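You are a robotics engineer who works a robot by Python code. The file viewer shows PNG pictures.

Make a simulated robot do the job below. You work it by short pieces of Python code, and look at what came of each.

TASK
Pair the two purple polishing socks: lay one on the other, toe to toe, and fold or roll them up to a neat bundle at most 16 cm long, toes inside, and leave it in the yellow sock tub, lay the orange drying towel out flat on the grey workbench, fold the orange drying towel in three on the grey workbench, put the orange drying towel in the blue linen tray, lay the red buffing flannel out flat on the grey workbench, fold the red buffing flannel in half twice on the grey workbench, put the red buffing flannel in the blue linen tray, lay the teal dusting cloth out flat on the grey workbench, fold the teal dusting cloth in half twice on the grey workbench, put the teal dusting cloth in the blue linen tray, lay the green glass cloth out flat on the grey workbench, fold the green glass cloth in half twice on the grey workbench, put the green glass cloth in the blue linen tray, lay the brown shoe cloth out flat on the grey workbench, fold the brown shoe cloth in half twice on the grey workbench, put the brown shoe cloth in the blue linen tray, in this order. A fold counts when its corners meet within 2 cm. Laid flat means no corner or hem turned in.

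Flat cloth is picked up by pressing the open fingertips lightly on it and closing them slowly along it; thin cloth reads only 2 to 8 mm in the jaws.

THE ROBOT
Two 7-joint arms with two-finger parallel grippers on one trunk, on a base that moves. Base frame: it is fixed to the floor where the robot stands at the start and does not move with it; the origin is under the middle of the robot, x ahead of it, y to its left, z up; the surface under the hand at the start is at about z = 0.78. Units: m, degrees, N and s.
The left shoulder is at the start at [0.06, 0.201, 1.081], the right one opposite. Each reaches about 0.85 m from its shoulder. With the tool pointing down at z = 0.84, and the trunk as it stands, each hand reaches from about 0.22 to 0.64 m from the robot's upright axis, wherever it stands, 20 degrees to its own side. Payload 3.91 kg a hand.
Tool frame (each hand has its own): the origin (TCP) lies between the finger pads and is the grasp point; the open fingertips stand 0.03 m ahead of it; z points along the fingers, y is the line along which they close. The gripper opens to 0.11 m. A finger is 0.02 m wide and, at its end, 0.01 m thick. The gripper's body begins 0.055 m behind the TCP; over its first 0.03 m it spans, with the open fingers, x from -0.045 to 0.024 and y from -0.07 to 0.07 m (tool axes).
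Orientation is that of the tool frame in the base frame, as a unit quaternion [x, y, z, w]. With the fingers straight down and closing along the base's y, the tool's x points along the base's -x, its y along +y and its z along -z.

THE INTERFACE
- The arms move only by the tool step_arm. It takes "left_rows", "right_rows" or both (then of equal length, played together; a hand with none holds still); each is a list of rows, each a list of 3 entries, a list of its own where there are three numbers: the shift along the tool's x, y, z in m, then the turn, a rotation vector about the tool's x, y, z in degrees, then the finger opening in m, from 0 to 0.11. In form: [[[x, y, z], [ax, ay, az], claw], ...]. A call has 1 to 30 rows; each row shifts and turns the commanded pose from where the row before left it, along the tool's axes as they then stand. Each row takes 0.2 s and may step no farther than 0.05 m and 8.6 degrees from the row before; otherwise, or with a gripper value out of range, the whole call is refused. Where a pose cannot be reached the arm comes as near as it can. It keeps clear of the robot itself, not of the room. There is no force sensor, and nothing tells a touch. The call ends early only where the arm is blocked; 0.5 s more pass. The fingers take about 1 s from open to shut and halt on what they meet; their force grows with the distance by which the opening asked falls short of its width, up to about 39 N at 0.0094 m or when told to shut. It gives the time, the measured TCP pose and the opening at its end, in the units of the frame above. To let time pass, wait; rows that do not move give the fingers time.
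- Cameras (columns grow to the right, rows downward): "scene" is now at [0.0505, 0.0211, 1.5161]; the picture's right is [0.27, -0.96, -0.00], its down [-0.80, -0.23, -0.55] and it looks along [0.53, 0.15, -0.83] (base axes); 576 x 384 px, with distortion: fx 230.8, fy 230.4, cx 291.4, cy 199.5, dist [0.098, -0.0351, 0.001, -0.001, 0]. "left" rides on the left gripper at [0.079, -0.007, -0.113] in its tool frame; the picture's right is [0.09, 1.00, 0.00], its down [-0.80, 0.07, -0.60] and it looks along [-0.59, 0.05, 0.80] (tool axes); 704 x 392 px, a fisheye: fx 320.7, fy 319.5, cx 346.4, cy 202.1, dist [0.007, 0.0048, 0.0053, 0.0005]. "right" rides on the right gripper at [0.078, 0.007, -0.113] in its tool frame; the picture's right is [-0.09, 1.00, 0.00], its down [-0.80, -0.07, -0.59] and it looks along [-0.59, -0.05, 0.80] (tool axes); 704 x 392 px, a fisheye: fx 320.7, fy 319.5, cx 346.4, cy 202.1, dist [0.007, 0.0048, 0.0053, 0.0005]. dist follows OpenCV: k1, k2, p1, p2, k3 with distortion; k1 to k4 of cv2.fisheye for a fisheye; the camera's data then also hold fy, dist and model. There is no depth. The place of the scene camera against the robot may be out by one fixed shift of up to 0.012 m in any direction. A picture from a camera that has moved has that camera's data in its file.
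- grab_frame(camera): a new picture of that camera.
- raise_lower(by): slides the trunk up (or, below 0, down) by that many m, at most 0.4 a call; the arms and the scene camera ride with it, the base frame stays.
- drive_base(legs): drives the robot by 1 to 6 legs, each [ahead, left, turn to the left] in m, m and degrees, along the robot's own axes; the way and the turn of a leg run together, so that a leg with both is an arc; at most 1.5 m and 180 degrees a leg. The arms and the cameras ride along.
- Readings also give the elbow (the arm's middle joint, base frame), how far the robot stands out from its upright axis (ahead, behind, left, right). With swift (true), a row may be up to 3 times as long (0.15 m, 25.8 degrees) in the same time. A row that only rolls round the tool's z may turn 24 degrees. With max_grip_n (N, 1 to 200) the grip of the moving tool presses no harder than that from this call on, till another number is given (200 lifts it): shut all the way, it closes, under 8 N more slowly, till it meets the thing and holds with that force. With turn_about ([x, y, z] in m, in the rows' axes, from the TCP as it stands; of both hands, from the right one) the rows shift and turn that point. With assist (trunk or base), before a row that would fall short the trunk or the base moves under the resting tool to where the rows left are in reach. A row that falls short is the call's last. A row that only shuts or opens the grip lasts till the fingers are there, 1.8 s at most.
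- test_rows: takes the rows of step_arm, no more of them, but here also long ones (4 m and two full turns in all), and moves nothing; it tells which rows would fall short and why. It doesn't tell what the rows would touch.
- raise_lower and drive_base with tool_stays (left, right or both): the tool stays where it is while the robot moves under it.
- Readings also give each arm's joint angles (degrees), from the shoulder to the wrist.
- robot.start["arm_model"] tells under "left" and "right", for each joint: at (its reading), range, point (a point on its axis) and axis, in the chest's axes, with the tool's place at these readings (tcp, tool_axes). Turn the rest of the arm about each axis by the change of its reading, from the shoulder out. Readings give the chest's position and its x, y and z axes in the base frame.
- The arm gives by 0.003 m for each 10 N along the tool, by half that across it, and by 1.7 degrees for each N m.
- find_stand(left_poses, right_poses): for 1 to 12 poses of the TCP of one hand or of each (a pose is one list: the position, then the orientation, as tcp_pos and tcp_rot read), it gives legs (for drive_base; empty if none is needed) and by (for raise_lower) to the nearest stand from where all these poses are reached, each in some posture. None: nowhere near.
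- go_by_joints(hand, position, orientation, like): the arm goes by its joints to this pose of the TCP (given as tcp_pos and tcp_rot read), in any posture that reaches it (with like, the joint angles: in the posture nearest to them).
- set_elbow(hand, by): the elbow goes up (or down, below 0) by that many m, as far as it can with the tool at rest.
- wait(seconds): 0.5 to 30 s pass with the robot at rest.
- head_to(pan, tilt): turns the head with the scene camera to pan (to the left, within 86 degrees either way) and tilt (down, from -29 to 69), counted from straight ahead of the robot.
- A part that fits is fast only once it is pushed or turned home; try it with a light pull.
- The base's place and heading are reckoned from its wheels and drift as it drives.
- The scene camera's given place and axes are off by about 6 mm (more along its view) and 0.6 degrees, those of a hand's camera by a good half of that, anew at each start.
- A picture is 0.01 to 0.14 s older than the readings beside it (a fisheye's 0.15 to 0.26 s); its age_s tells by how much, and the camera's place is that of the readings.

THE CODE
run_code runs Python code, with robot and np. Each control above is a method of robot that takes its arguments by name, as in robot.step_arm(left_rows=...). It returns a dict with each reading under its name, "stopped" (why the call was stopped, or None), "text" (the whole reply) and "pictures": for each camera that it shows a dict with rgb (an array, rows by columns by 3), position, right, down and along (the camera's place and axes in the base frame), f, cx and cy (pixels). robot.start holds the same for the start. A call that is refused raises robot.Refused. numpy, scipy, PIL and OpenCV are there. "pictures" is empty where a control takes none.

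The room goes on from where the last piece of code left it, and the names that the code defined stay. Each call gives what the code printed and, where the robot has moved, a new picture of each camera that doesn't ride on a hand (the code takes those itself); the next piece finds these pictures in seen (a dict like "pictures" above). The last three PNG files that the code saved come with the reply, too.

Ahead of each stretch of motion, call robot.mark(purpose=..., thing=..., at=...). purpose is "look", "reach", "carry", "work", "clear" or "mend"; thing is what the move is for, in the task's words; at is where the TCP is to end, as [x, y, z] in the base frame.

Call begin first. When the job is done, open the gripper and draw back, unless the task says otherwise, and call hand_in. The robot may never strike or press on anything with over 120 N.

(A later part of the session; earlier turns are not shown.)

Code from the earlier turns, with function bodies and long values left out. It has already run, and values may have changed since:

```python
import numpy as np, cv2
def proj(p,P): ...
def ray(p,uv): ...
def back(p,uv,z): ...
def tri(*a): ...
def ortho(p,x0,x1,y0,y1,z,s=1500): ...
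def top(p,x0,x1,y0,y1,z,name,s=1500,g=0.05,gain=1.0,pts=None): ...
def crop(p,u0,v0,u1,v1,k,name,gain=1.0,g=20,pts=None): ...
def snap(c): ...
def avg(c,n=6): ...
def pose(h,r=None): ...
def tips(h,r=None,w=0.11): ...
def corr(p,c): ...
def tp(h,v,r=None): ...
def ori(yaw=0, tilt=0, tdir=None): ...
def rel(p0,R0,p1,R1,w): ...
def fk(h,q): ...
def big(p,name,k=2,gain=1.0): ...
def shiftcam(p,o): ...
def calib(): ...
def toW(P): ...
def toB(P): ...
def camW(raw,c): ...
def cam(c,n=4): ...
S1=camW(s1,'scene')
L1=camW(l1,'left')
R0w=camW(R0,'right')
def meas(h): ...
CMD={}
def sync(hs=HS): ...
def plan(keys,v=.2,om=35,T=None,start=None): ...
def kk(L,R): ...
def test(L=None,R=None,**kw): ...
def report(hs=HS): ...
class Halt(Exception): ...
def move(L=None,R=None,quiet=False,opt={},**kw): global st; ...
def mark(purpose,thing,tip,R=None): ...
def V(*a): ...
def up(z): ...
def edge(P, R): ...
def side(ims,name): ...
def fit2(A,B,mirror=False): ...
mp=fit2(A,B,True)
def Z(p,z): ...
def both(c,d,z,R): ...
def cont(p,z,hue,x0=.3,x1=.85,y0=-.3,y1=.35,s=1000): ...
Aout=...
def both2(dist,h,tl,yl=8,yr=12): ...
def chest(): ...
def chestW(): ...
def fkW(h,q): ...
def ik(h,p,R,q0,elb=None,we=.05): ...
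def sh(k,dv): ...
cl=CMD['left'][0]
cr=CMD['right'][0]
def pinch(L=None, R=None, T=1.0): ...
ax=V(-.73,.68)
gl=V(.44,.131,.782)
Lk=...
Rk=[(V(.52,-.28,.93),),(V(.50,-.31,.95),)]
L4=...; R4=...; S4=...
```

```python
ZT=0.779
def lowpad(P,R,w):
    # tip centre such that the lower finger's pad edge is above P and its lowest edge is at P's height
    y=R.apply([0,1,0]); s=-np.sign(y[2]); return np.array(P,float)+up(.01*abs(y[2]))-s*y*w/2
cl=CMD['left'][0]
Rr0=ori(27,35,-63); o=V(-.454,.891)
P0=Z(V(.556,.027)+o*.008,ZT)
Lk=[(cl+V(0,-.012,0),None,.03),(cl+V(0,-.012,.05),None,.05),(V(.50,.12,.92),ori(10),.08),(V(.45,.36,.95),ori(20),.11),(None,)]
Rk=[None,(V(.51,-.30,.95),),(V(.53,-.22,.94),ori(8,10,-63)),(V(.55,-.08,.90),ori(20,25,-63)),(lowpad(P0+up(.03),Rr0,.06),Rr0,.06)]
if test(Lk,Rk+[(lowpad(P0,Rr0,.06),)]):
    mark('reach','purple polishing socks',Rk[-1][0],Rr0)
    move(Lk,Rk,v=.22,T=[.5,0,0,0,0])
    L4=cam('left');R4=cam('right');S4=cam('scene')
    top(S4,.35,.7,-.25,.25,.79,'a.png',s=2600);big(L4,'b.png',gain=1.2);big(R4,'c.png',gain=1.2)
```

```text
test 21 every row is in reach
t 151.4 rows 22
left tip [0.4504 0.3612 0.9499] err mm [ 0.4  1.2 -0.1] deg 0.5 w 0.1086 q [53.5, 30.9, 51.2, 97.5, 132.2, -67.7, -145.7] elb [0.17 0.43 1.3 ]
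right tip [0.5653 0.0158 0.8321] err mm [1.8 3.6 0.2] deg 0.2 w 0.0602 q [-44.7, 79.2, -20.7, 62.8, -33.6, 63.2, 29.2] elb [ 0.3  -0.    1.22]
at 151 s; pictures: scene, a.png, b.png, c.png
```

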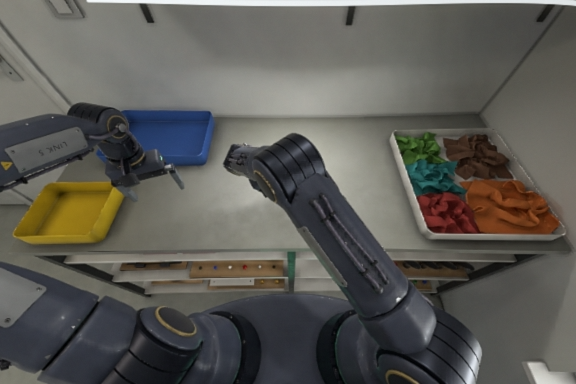

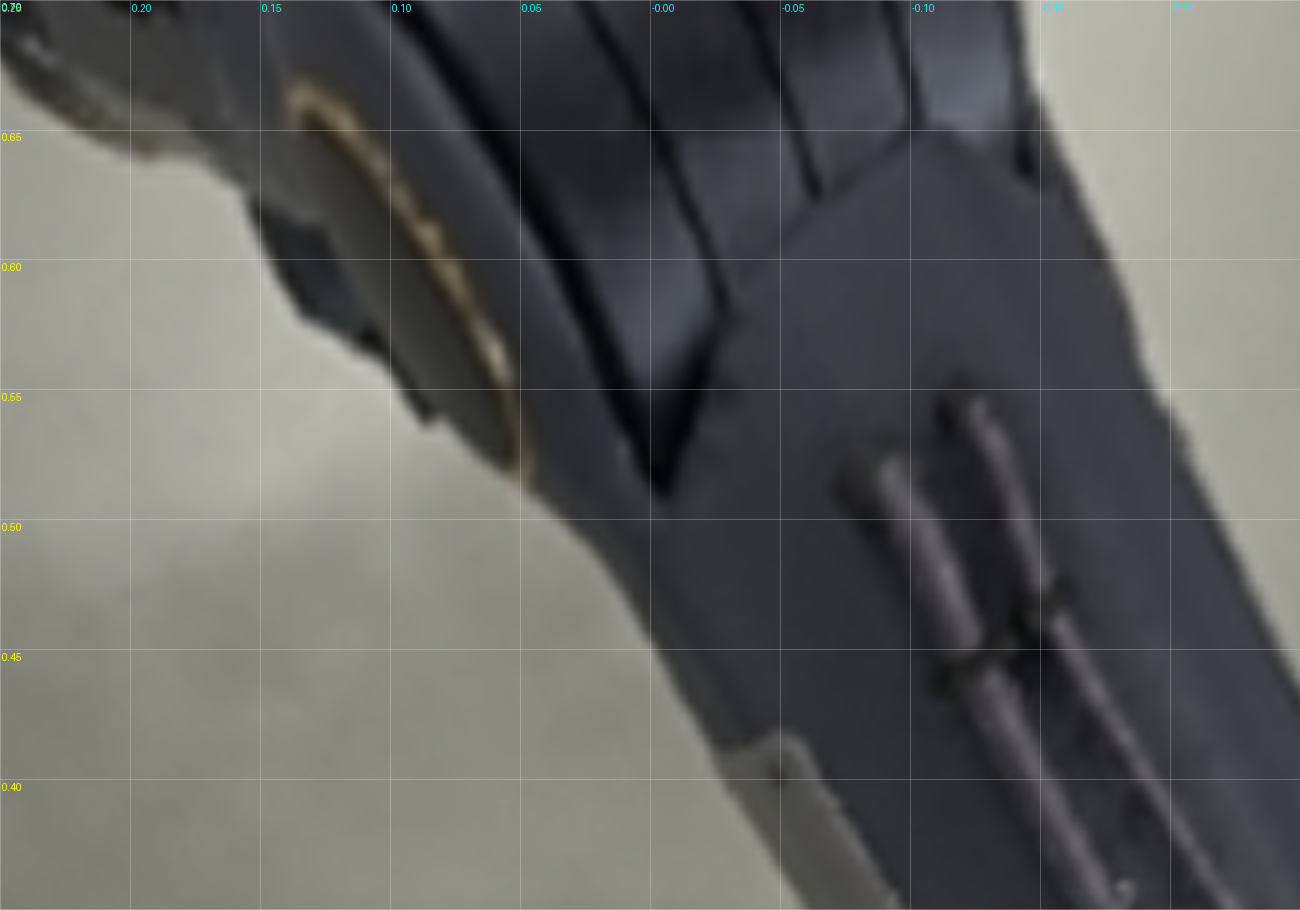

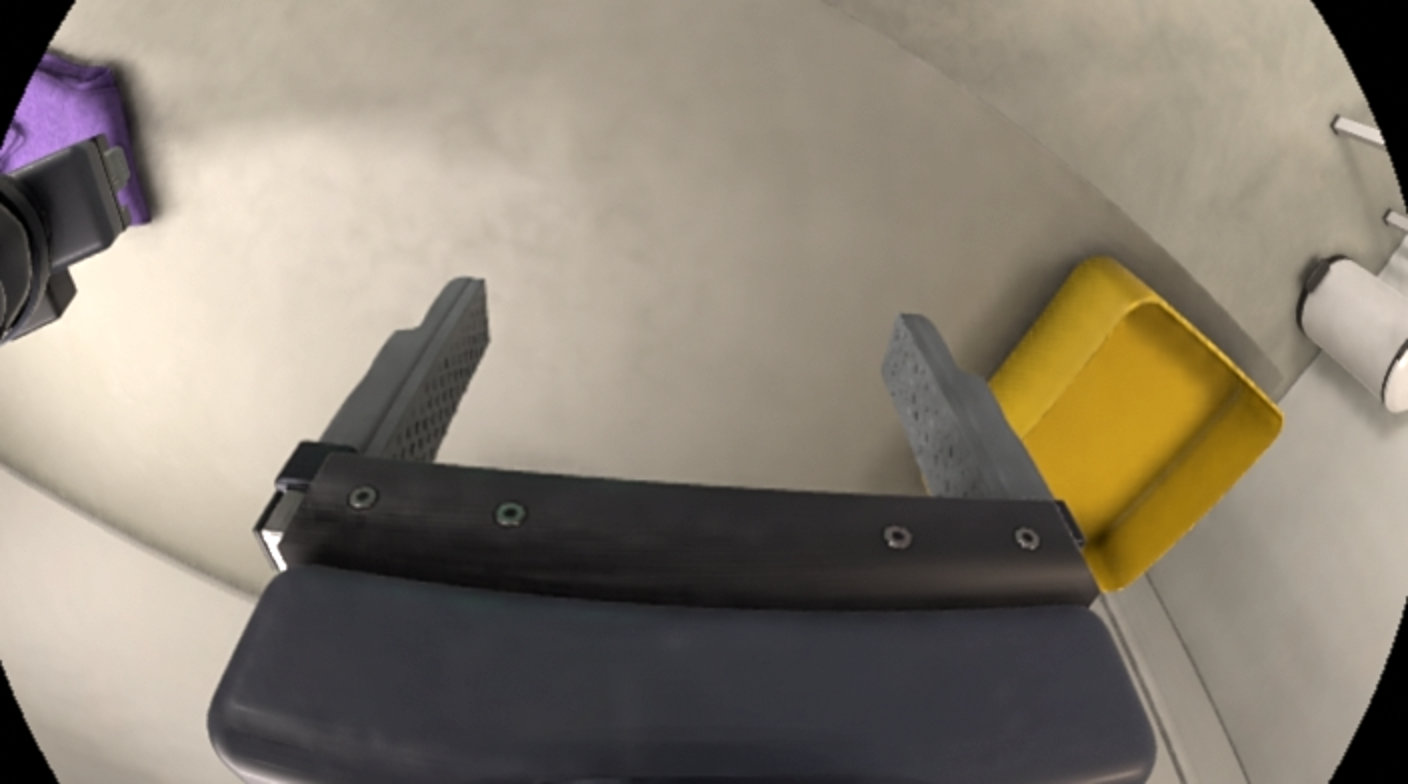

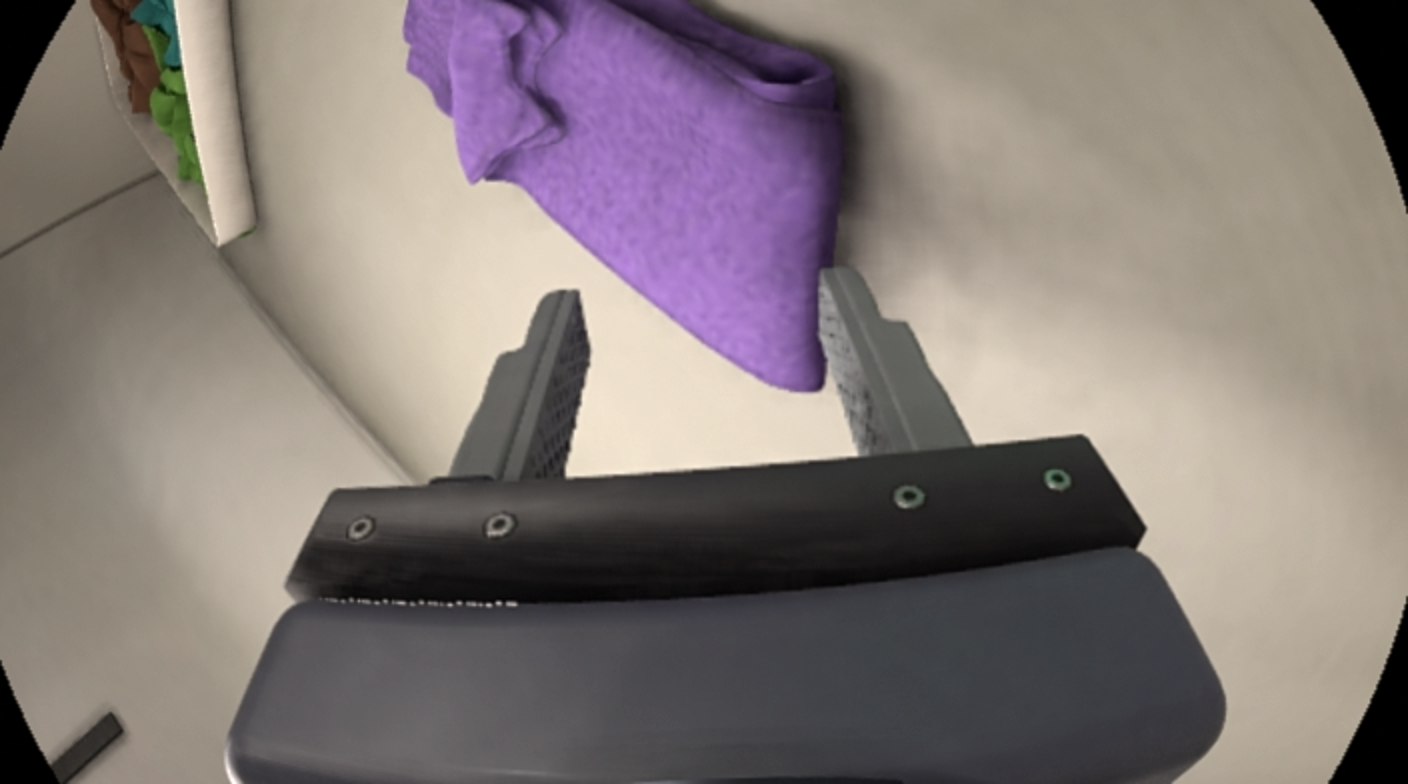

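```python
P1=P0-Z(o*.016,0)
mark('reach','purple polishing socks',lowpad(P1,Rr0,.006),Rr0)
move(R=[(lowpad(P0+up(.002),Rr0,.06),),(lowpad(P1+up(.0005),Rr0,.06),)],v=[.06,.04])
move(R=[(lowpad(P1+up(.0005),Rr0,.008),None,0.0)],T=[1.1])
R4=cam('right');big(R4,'a.png',gain=1.2)
```

```text
t 153.0 rows 6
right tip [ 0.5693 -0.001   0.8031] err mm [-1.5  1.   0.7] deg 0.3 w 0.0601 q [-42.6, 81.6, -21.4, 63.3, -34.3, 59.3, 29.8] elb [ 0.31 -0.    1.21]
t 154.9 rows 7
right tip [0.5623 0.0194 0.7891] err mm [1.1 2.4 1.6] deg 0.6 w 0.0076 q [-43.9, 84.9, -21.0, 60.5, -33.8, 61.0, 31.5] elb [0.31 0.01 1.19]
at 155 s; pictures: scene, a.png
```

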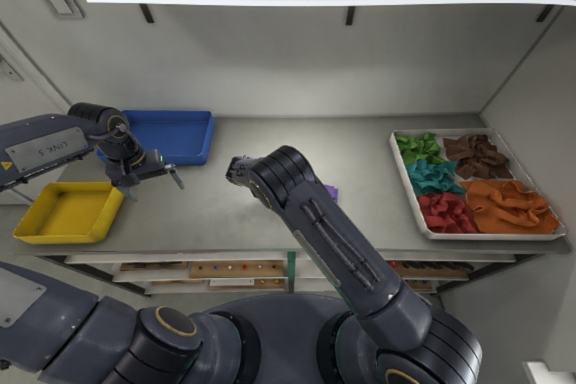

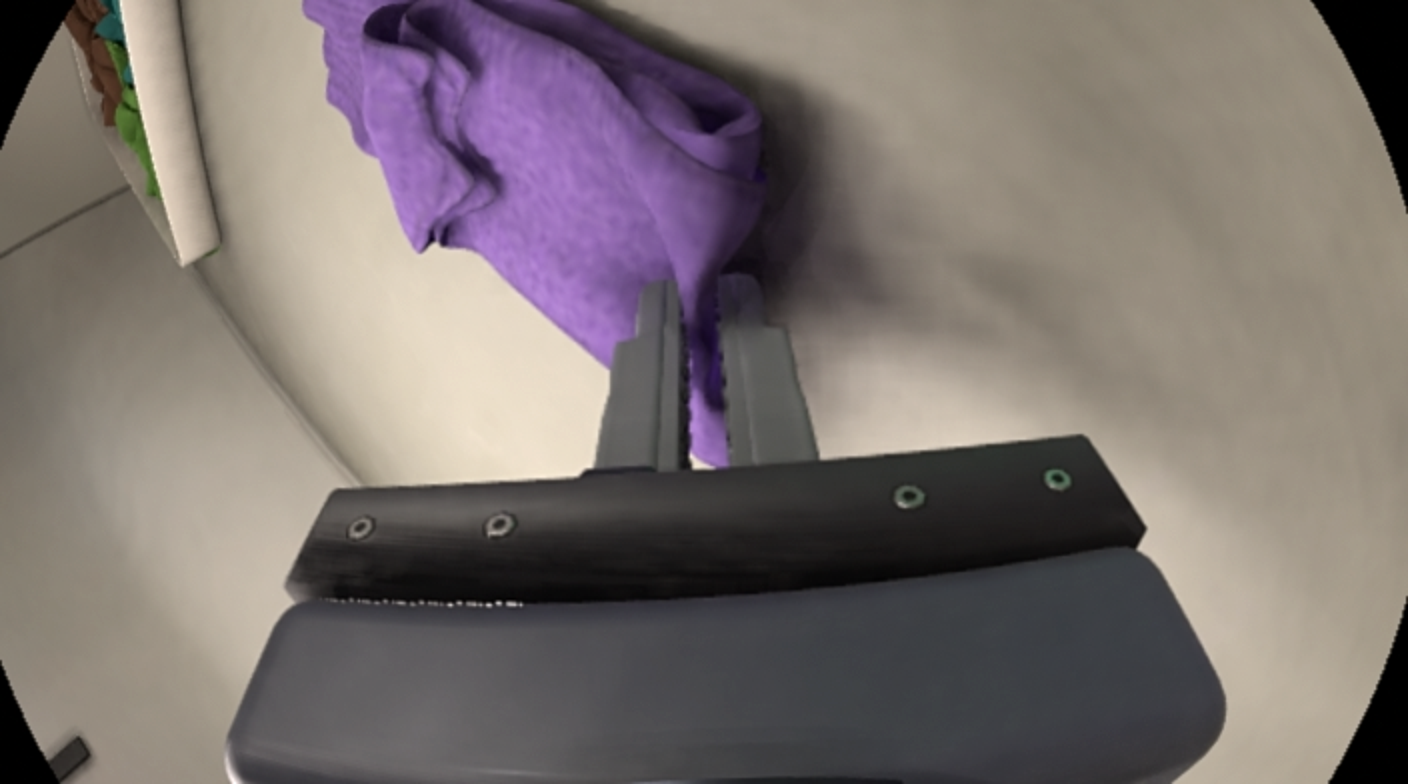

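```python
Re=ori(-22,38,68)
Rk=[(V(.562,.004,.828),ori(24,28,-66)),(V(.561,-.035,.858),ori(12,10,-78)),(V(.559,-.085,.862),ori(-5,12,85)),(V(.557,-.122,.842),ori(-16,28,74)),(V(.556,-.140,.815),Re)]
if test(R=Rk):
    mark('work','purple polishing socks',Rk[-1][0],Re)
    move(R=Rk,v=.08)
    R4=cam('right');S4=cam('scene')
    top(S4,.35,.7,-.25,.25,.79,'a.png',s=2600);big(R4,'c.png',gain=1.2)
```

```text
test 14 every row is in reach
t 158.6 rows 16
right tip [ 0.5554 -0.1398  0.8144] err mm [-0.6  0.2 -0.6] deg 0.3 w 0.007 q [24.2, 53.7, 17.1, 92.7, 10.7, 25.9, -5.1] elb [ 0.31 -0.37  1.23]
at 159 s; pictures: scene, a.png, c.png
```

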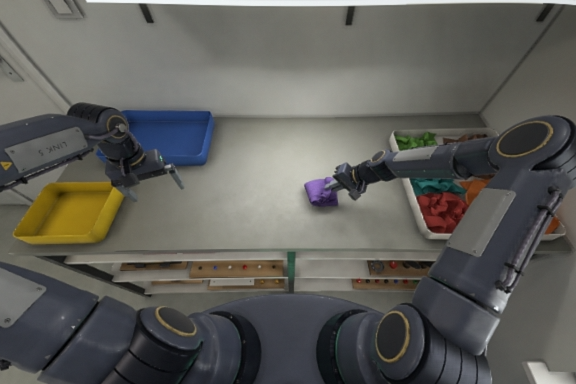

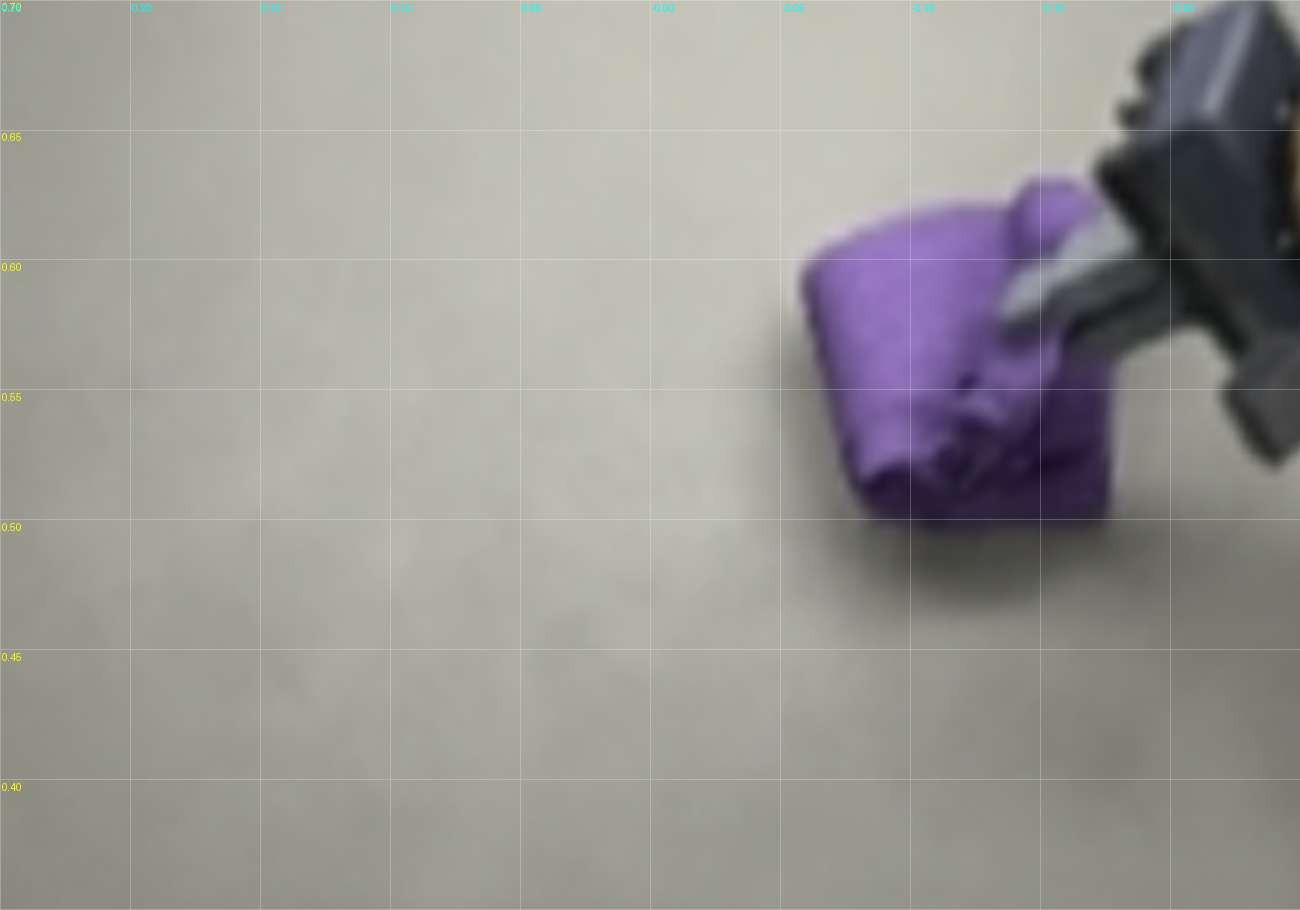

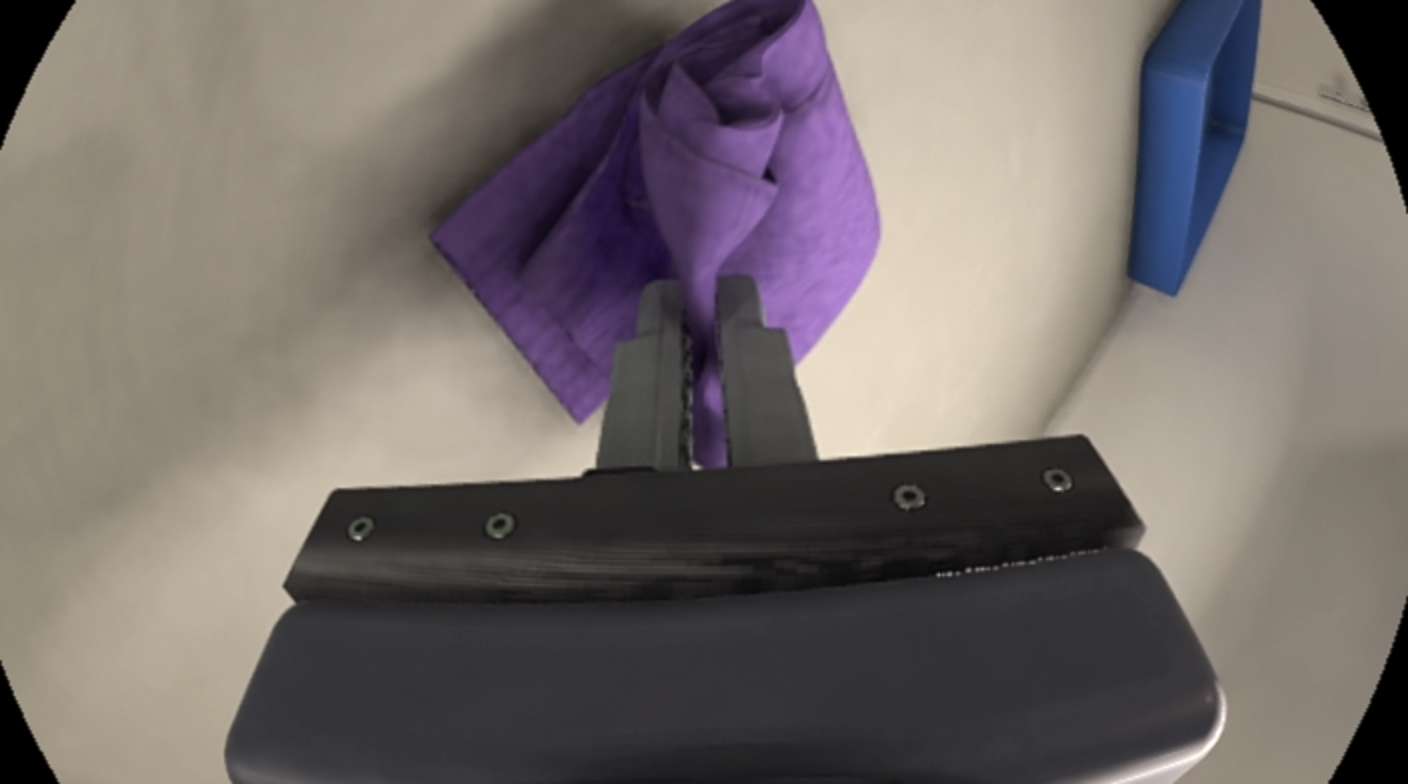

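```python
cr=CMD['right'][0]; Re2=ori(-20,48,70)
Rk=[(cr+V(-.001,-.006,-.002),Re2),(cr+V(-.003,-.012,0),Re2,.028),(cr+V(-.014,-.045,.03),Re2,.035),(V(.50,-.30,.93),ori(-5,15,70),.05),(V(.44,-.50,.98),ori(0),.06)]
Lk=[None,None,(V(.46,.30,.945),),(V(.51,.08,.92),ori(10)),(V(.545,-.115,.88),ori(5),.11)]
if test(Lk,Rk):
    mark('reach','purple polishing socks',Lk[-1][0])
    move(Lk,Rk,v=.22,T=[.3,.4,0,0,0])
    L4=cam('left');R4=cam('right');S4=cam('scene')
    top(L4,.46,.66,-.24,0,.795,'a.png',s=4000,g=.02,gain=1.3);big(L4,'b.png',gain=1.2);big(R4,'c.png',gain=1.2)
```

```text
test 17 every row is in reach
t 163.6 rows 19
left tip [ 0.5443 -0.1144  0.882 ] err mm [-0.7  0.6  2. ] deg 0.3 w 0.1086 q [-14.8, 77.8, 43.6, 55.3, 118.9, -79.4, -116.7] elb [0.38 0.14 1.18]
right tip [ 0.4382 -0.4999  0.9796] err mm [-1.8  0.1 -0.4] deg 0.3 w 0.0596 q [33.9, 23.9, 3.1, 80.7, -20.2, 65.7, -24.5] elb [ 0.18 -0.38  1.34]
at 164 s; pictures: scene, a.png, b.png, c.png
```

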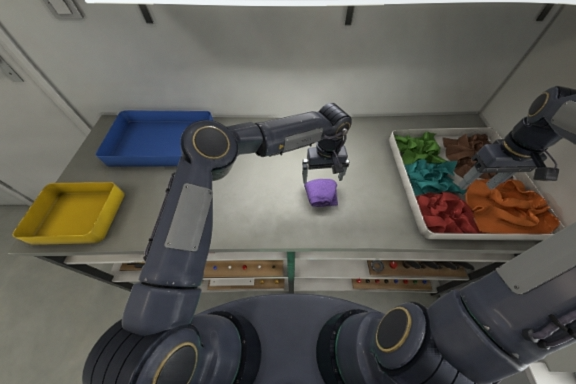

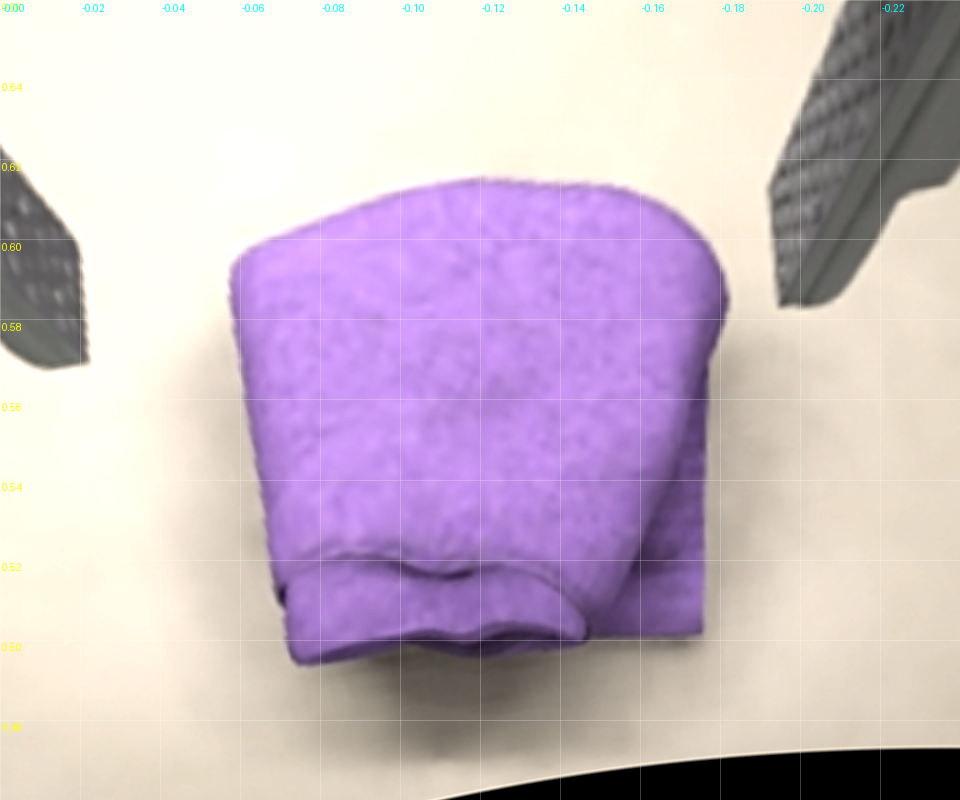

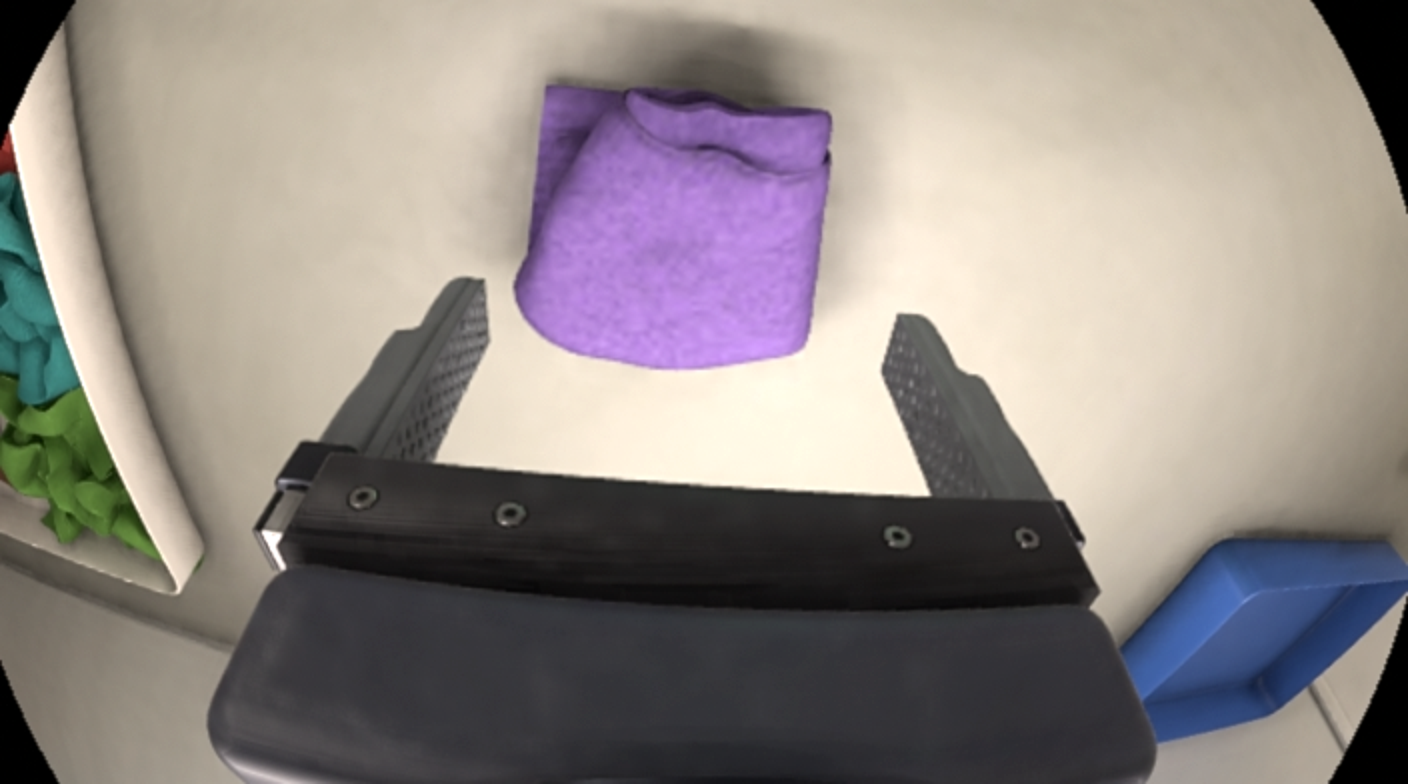

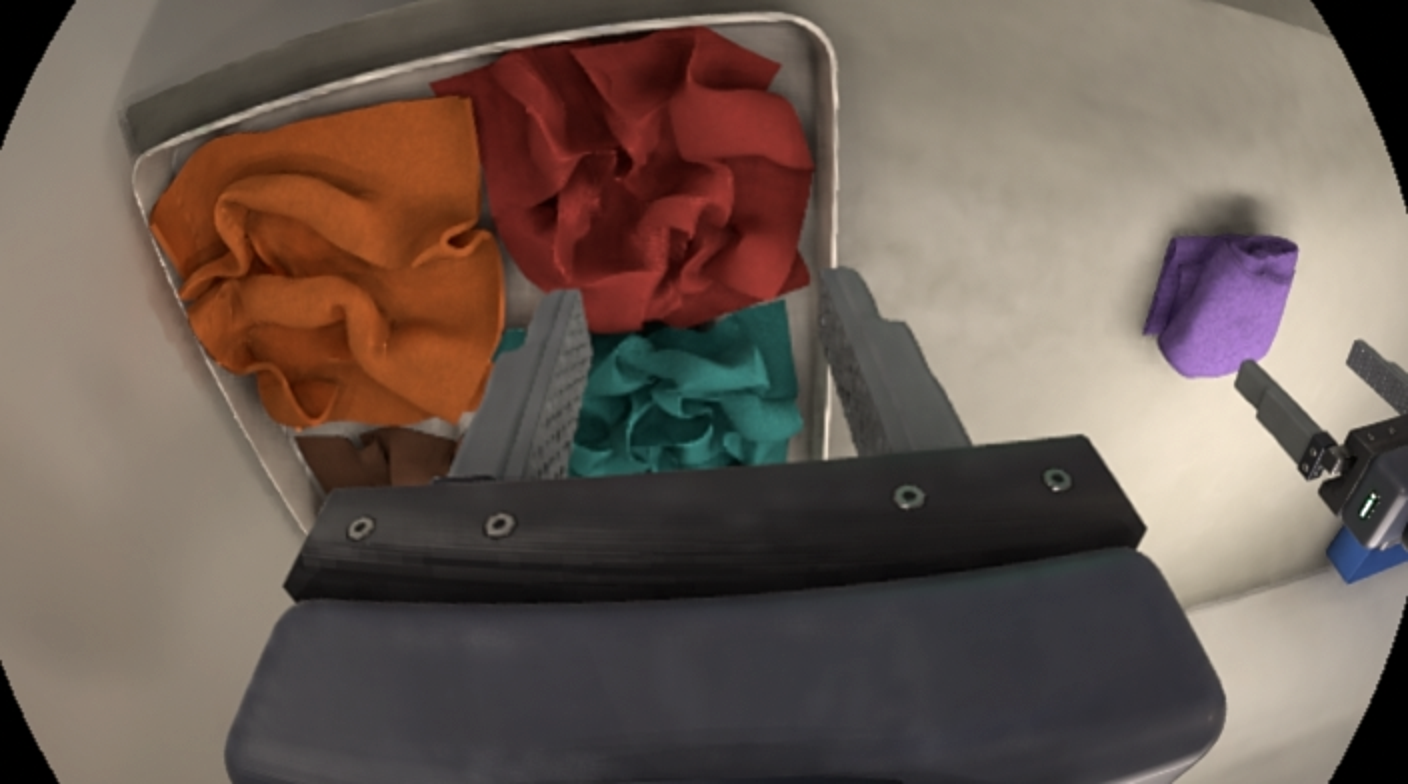

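```python
crop(S4,0,95,230,255,6,'a.png',g=10)
crop(L1,560,30,704,290,4,'b.png',g=10)
```

```text
at 164 s; pictures: a.png, b.png
```

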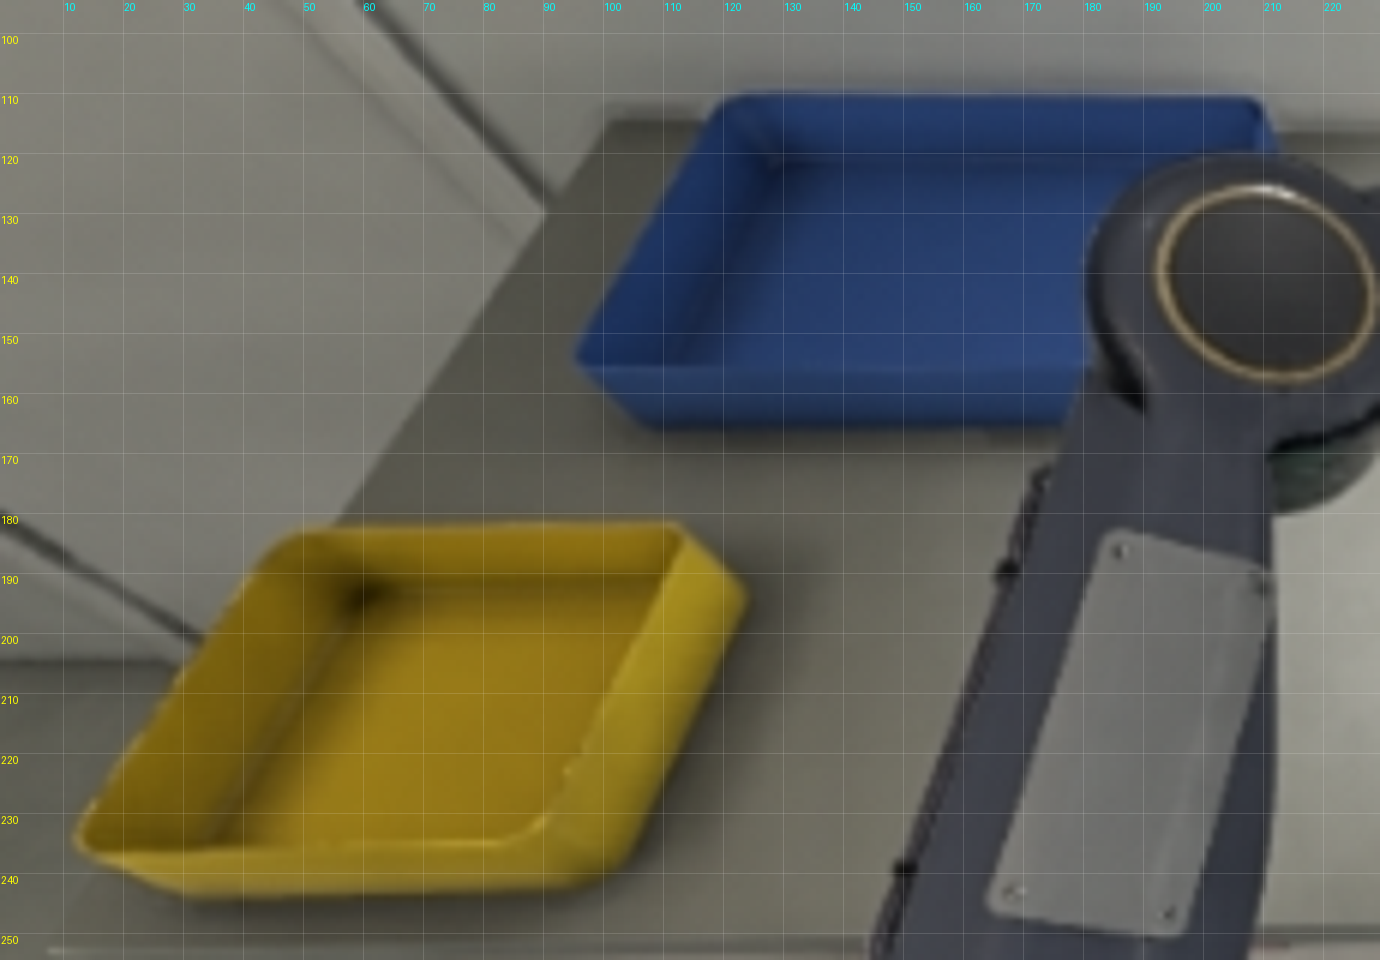

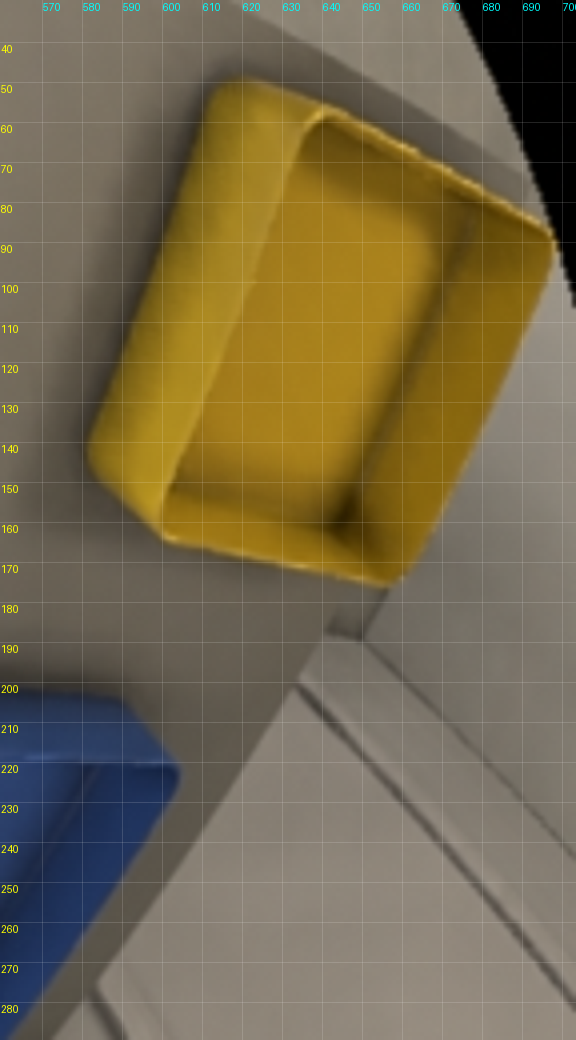

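```python
for a,b in[((112.5,182.5),(600.5,163.5)),((46,184),(659,175)),((13,235.5),(697.5,88)),((87.5,233.5),(638,58))]: print('tub',tri((S4,a),(L1,b)))
print('tray',tri((S4,(95.5,154.5)),(L1,(604,221))))
print(back(S1,[(95.5,154.5),(120,110.5),(209,111),(200,156)],.84))
g=V(.545,-.115,.782)
for yw,tl in((60,12),(70,18),(90,18),(50,22)):
    Rt=ori(yw,tl,50)
    print(yw,tl); test([(g,ori(2)),(V(.52,-.05,.88),),(V(.48,.35,.93),ori(yw*.5,3,50)),(V(.47,.68,.92),Rt),(V(.47,.69,.79),Rt)])
```

```text
tub (array([0.573 , 0.6007, 0.8383]), [0.0023, 0.0023])
tub (array([0.5741, 0.818 , 0.829 ]), [0.001, 0.001])
tub (array([0.3778, 0.7945, 0.8399]), [0.0007, 0.0007])
tub (array([0.3831, 0.5962, 0.8351]), [0.0005, 0.0005])
tray (array([0.6979, 0.7037, 0.8395]), [0.0012, 0.0012])
[[0.6993 0.7061 0.84  ]
 [0.955  0.7137 0.84  ]
 [0.9623 0.3458 0.84  ]
 [0.6948 0.334  0.84  ]]
60 12
test 30 every row is in reach
70 18
test 30 every row is in reach
90 18
test 30 every row is in reach
50 22
test 30 every row is in reach
at 164 s; pictures: scene
```

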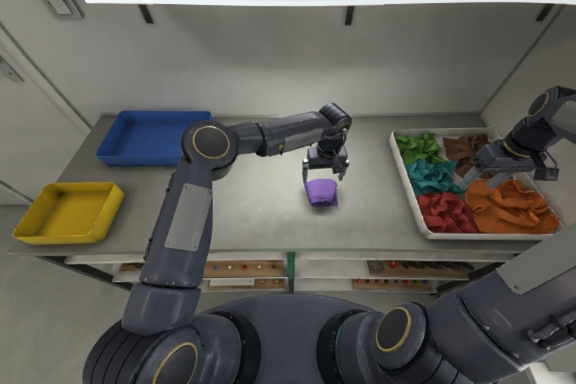

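```python
g=V(.546,-.114,.781)
mark('reach','sock bundle',g)
move([(g+up(.04),ori(0)),(g,)],v=[.15,.06])
move([(g+up(.002),None,.06),(g+up(.004),None,.0)],T=[.3,.3],opt={'max_grip_n':15})
L4=cam('left');big(L4,'a.png',gain=1.2)
```

```text
t 165.5 rows 7
left tip [ 0.5451 -0.1143  0.7856] err mm [-0.9 -0.3  4.6] deg 0.7 w 0.1086 q [-12.2, 86.5, 40.0, 55.2, 114.7, -69.6, -121.0] elb [0.39 0.14 1.12]
t 175.4 rows 5
left tip [ 0.5463 -0.1133  0.7876] err mm [0.3 0.7 2.6] deg 0.3 w 0.0256 q [-12.6, 86.4, 40.0, 54.8, 114.6, -70.5, -121.1] elb [0.39 0.14 1.13]
at 175 s; pictures: scene, a.png
```

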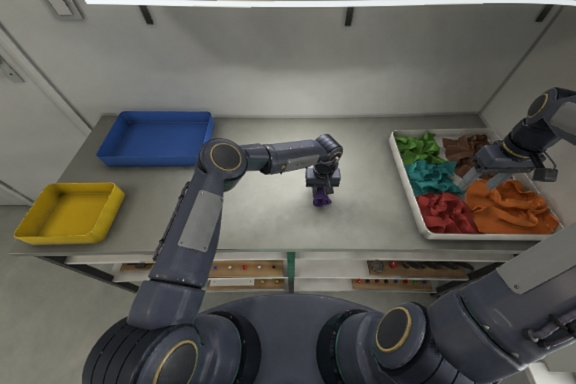

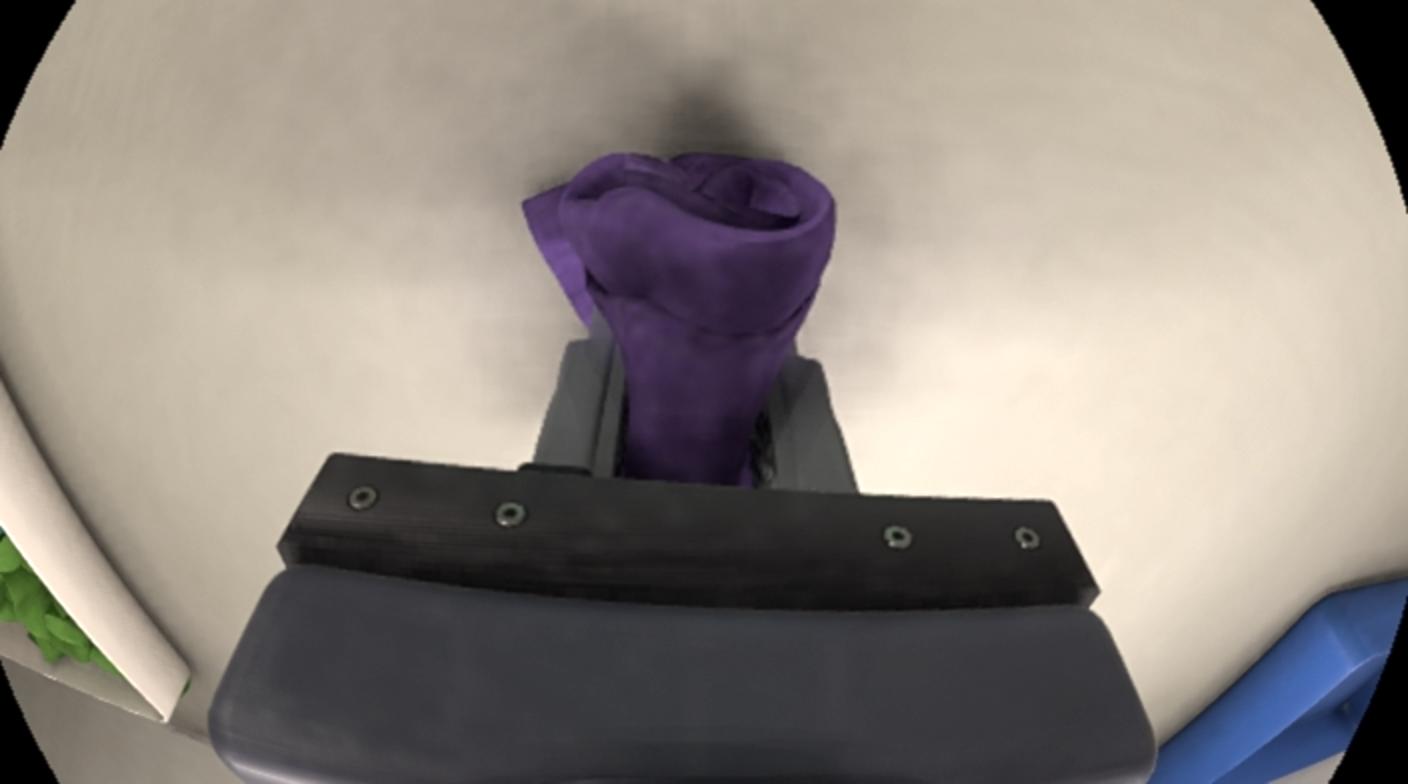

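```python
Rt=ori(55,12,55)
Lk=[(V(.542,-.105,.84),),(V(.51,.08,.90),ori(12)),(V(.48,.45,.915),ori(38,6,55)),(V(.472,.675,.895),Rt),(V(.475,.695,.794),Rt)]
if test(Lk):
    mark('carry','sock bundle',Lk[-1][0],Rt)
    move(Lk,v=[.12,.2,.22,.2,.1])
    L4=cam('left');big(L4,'a.png',gain=1.2)
```

```text
test 26 every row is in reach
t 181.6 rows 29
left tip [0.4763 0.6959 0.7946] err mm [1.3 0.9 0.6] deg 0.1 w 0.0224 q [62.6, 61.6, 36.6, 46.3, 125.1, -57.2, -154.3] elb [0.2  0.51 1.14]
at 182 s; pictures: scene, a.png
```

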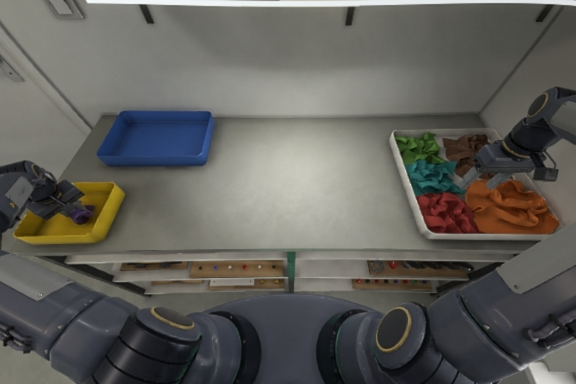

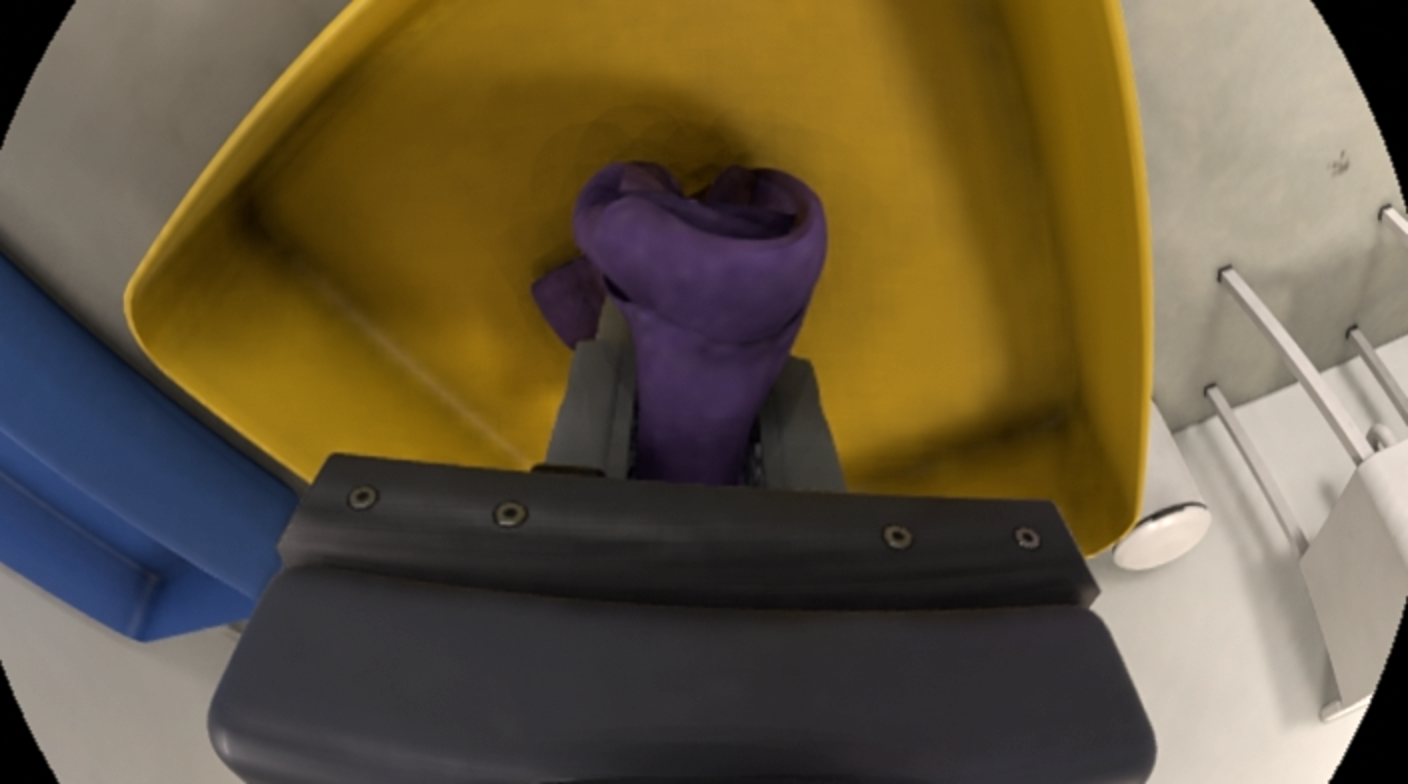

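```python
c=CMD['left'][0]
mark('clear','sock bundle',c+up(.12),Rt)
move([(c+up(-.002),None,.055),(c+up(.002),None,.095),(c+V(-.008,-.012,.075),None,.095),(V(.45,.64,.93),ori(50,5,55),.09)],v=.15,T=[.2,.2,0,0],opt={'max_grip_n':200})
L4=cam('left');big(L4,'a.png',gain=1.3); S4=cam('scene');crop(S4,0,150,160,260,7,'b.png',g=0,gain=1.3)
```

```text
t 185.7 rows 9
left tip [0.4499 0.6411 0.9313] err mm [-0.1  1.1  1.3] deg 0.3 w 0.0895 q [64.8, 44.6, 43.2, 57.8, 131.2, -72.7, -156.2] elb [0.17 0.49 1.23]
at 186 s; pictures: scene, a.png, b.png
```

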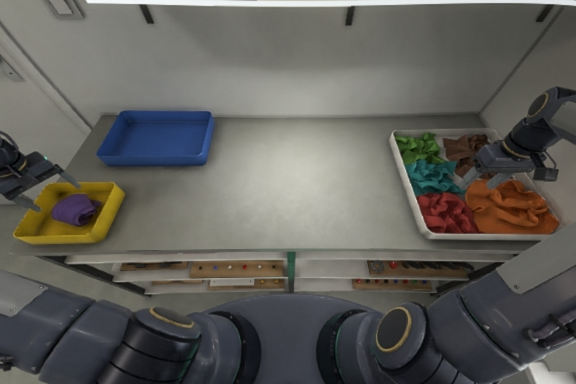

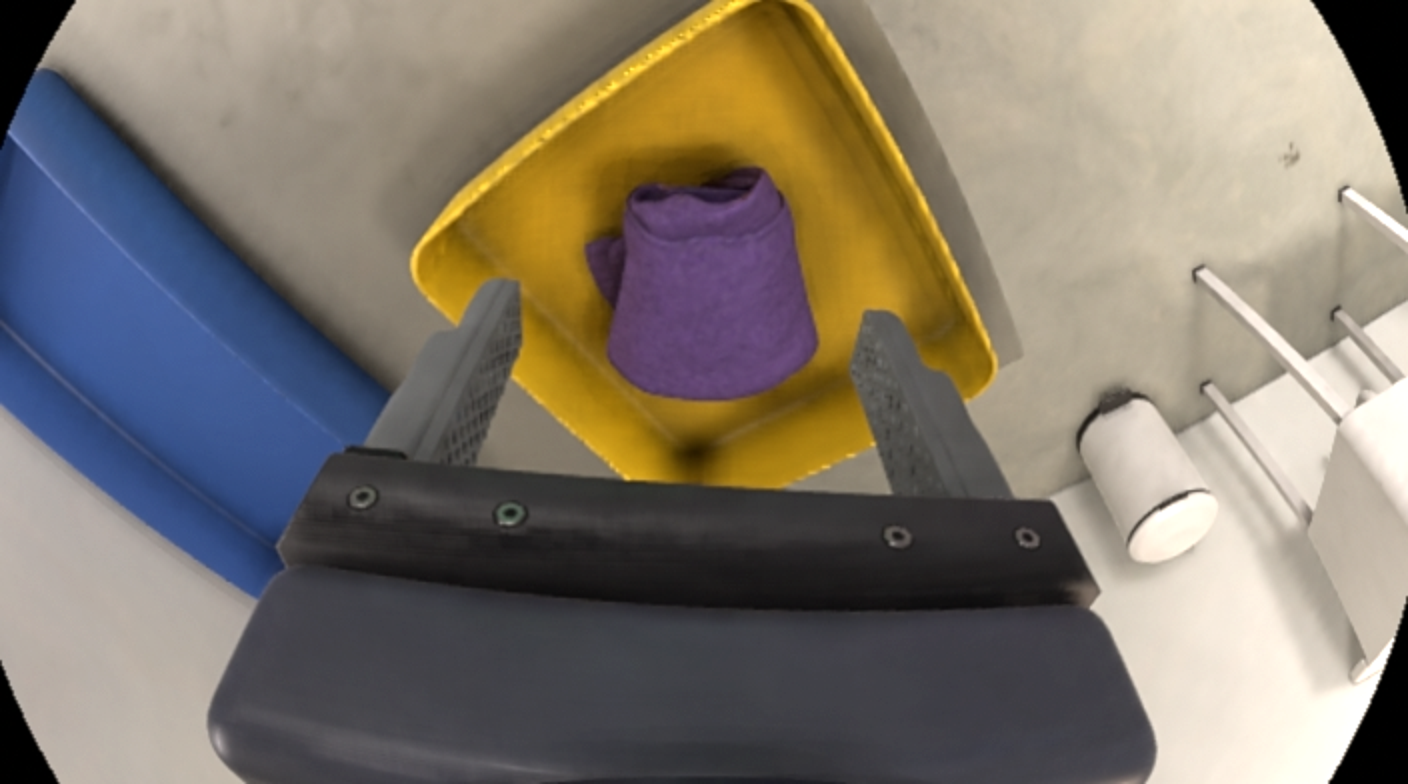

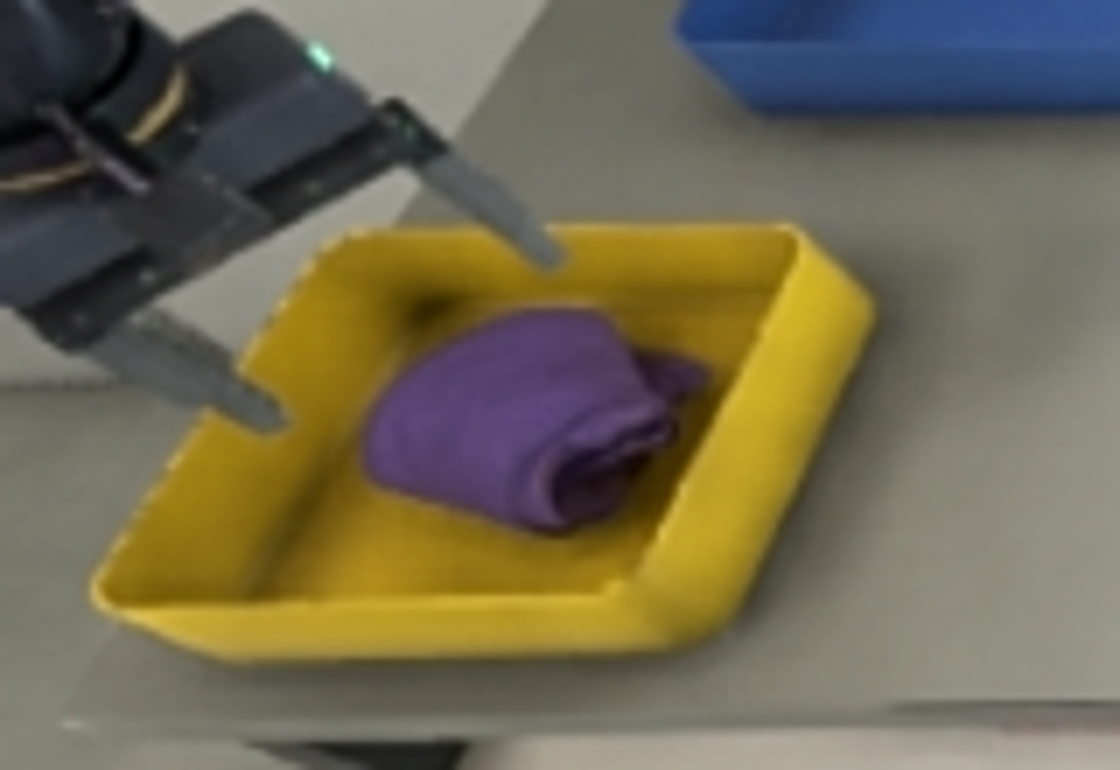

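```python
R5=cam('right',8)
crop(R5,55,30,290,230,6,'a.png',g=10,gain=1.5)
crop(R0w,165,10,410,225,5.5,'b.png',g=10,gain=1.6)
top(R0w,.34,.70,-.90,-.54,.80,'c.png',s=3000,g=.02,gain=1.6)
```

```text
at 186 s; pictures: a.png, b.png, c.png
```

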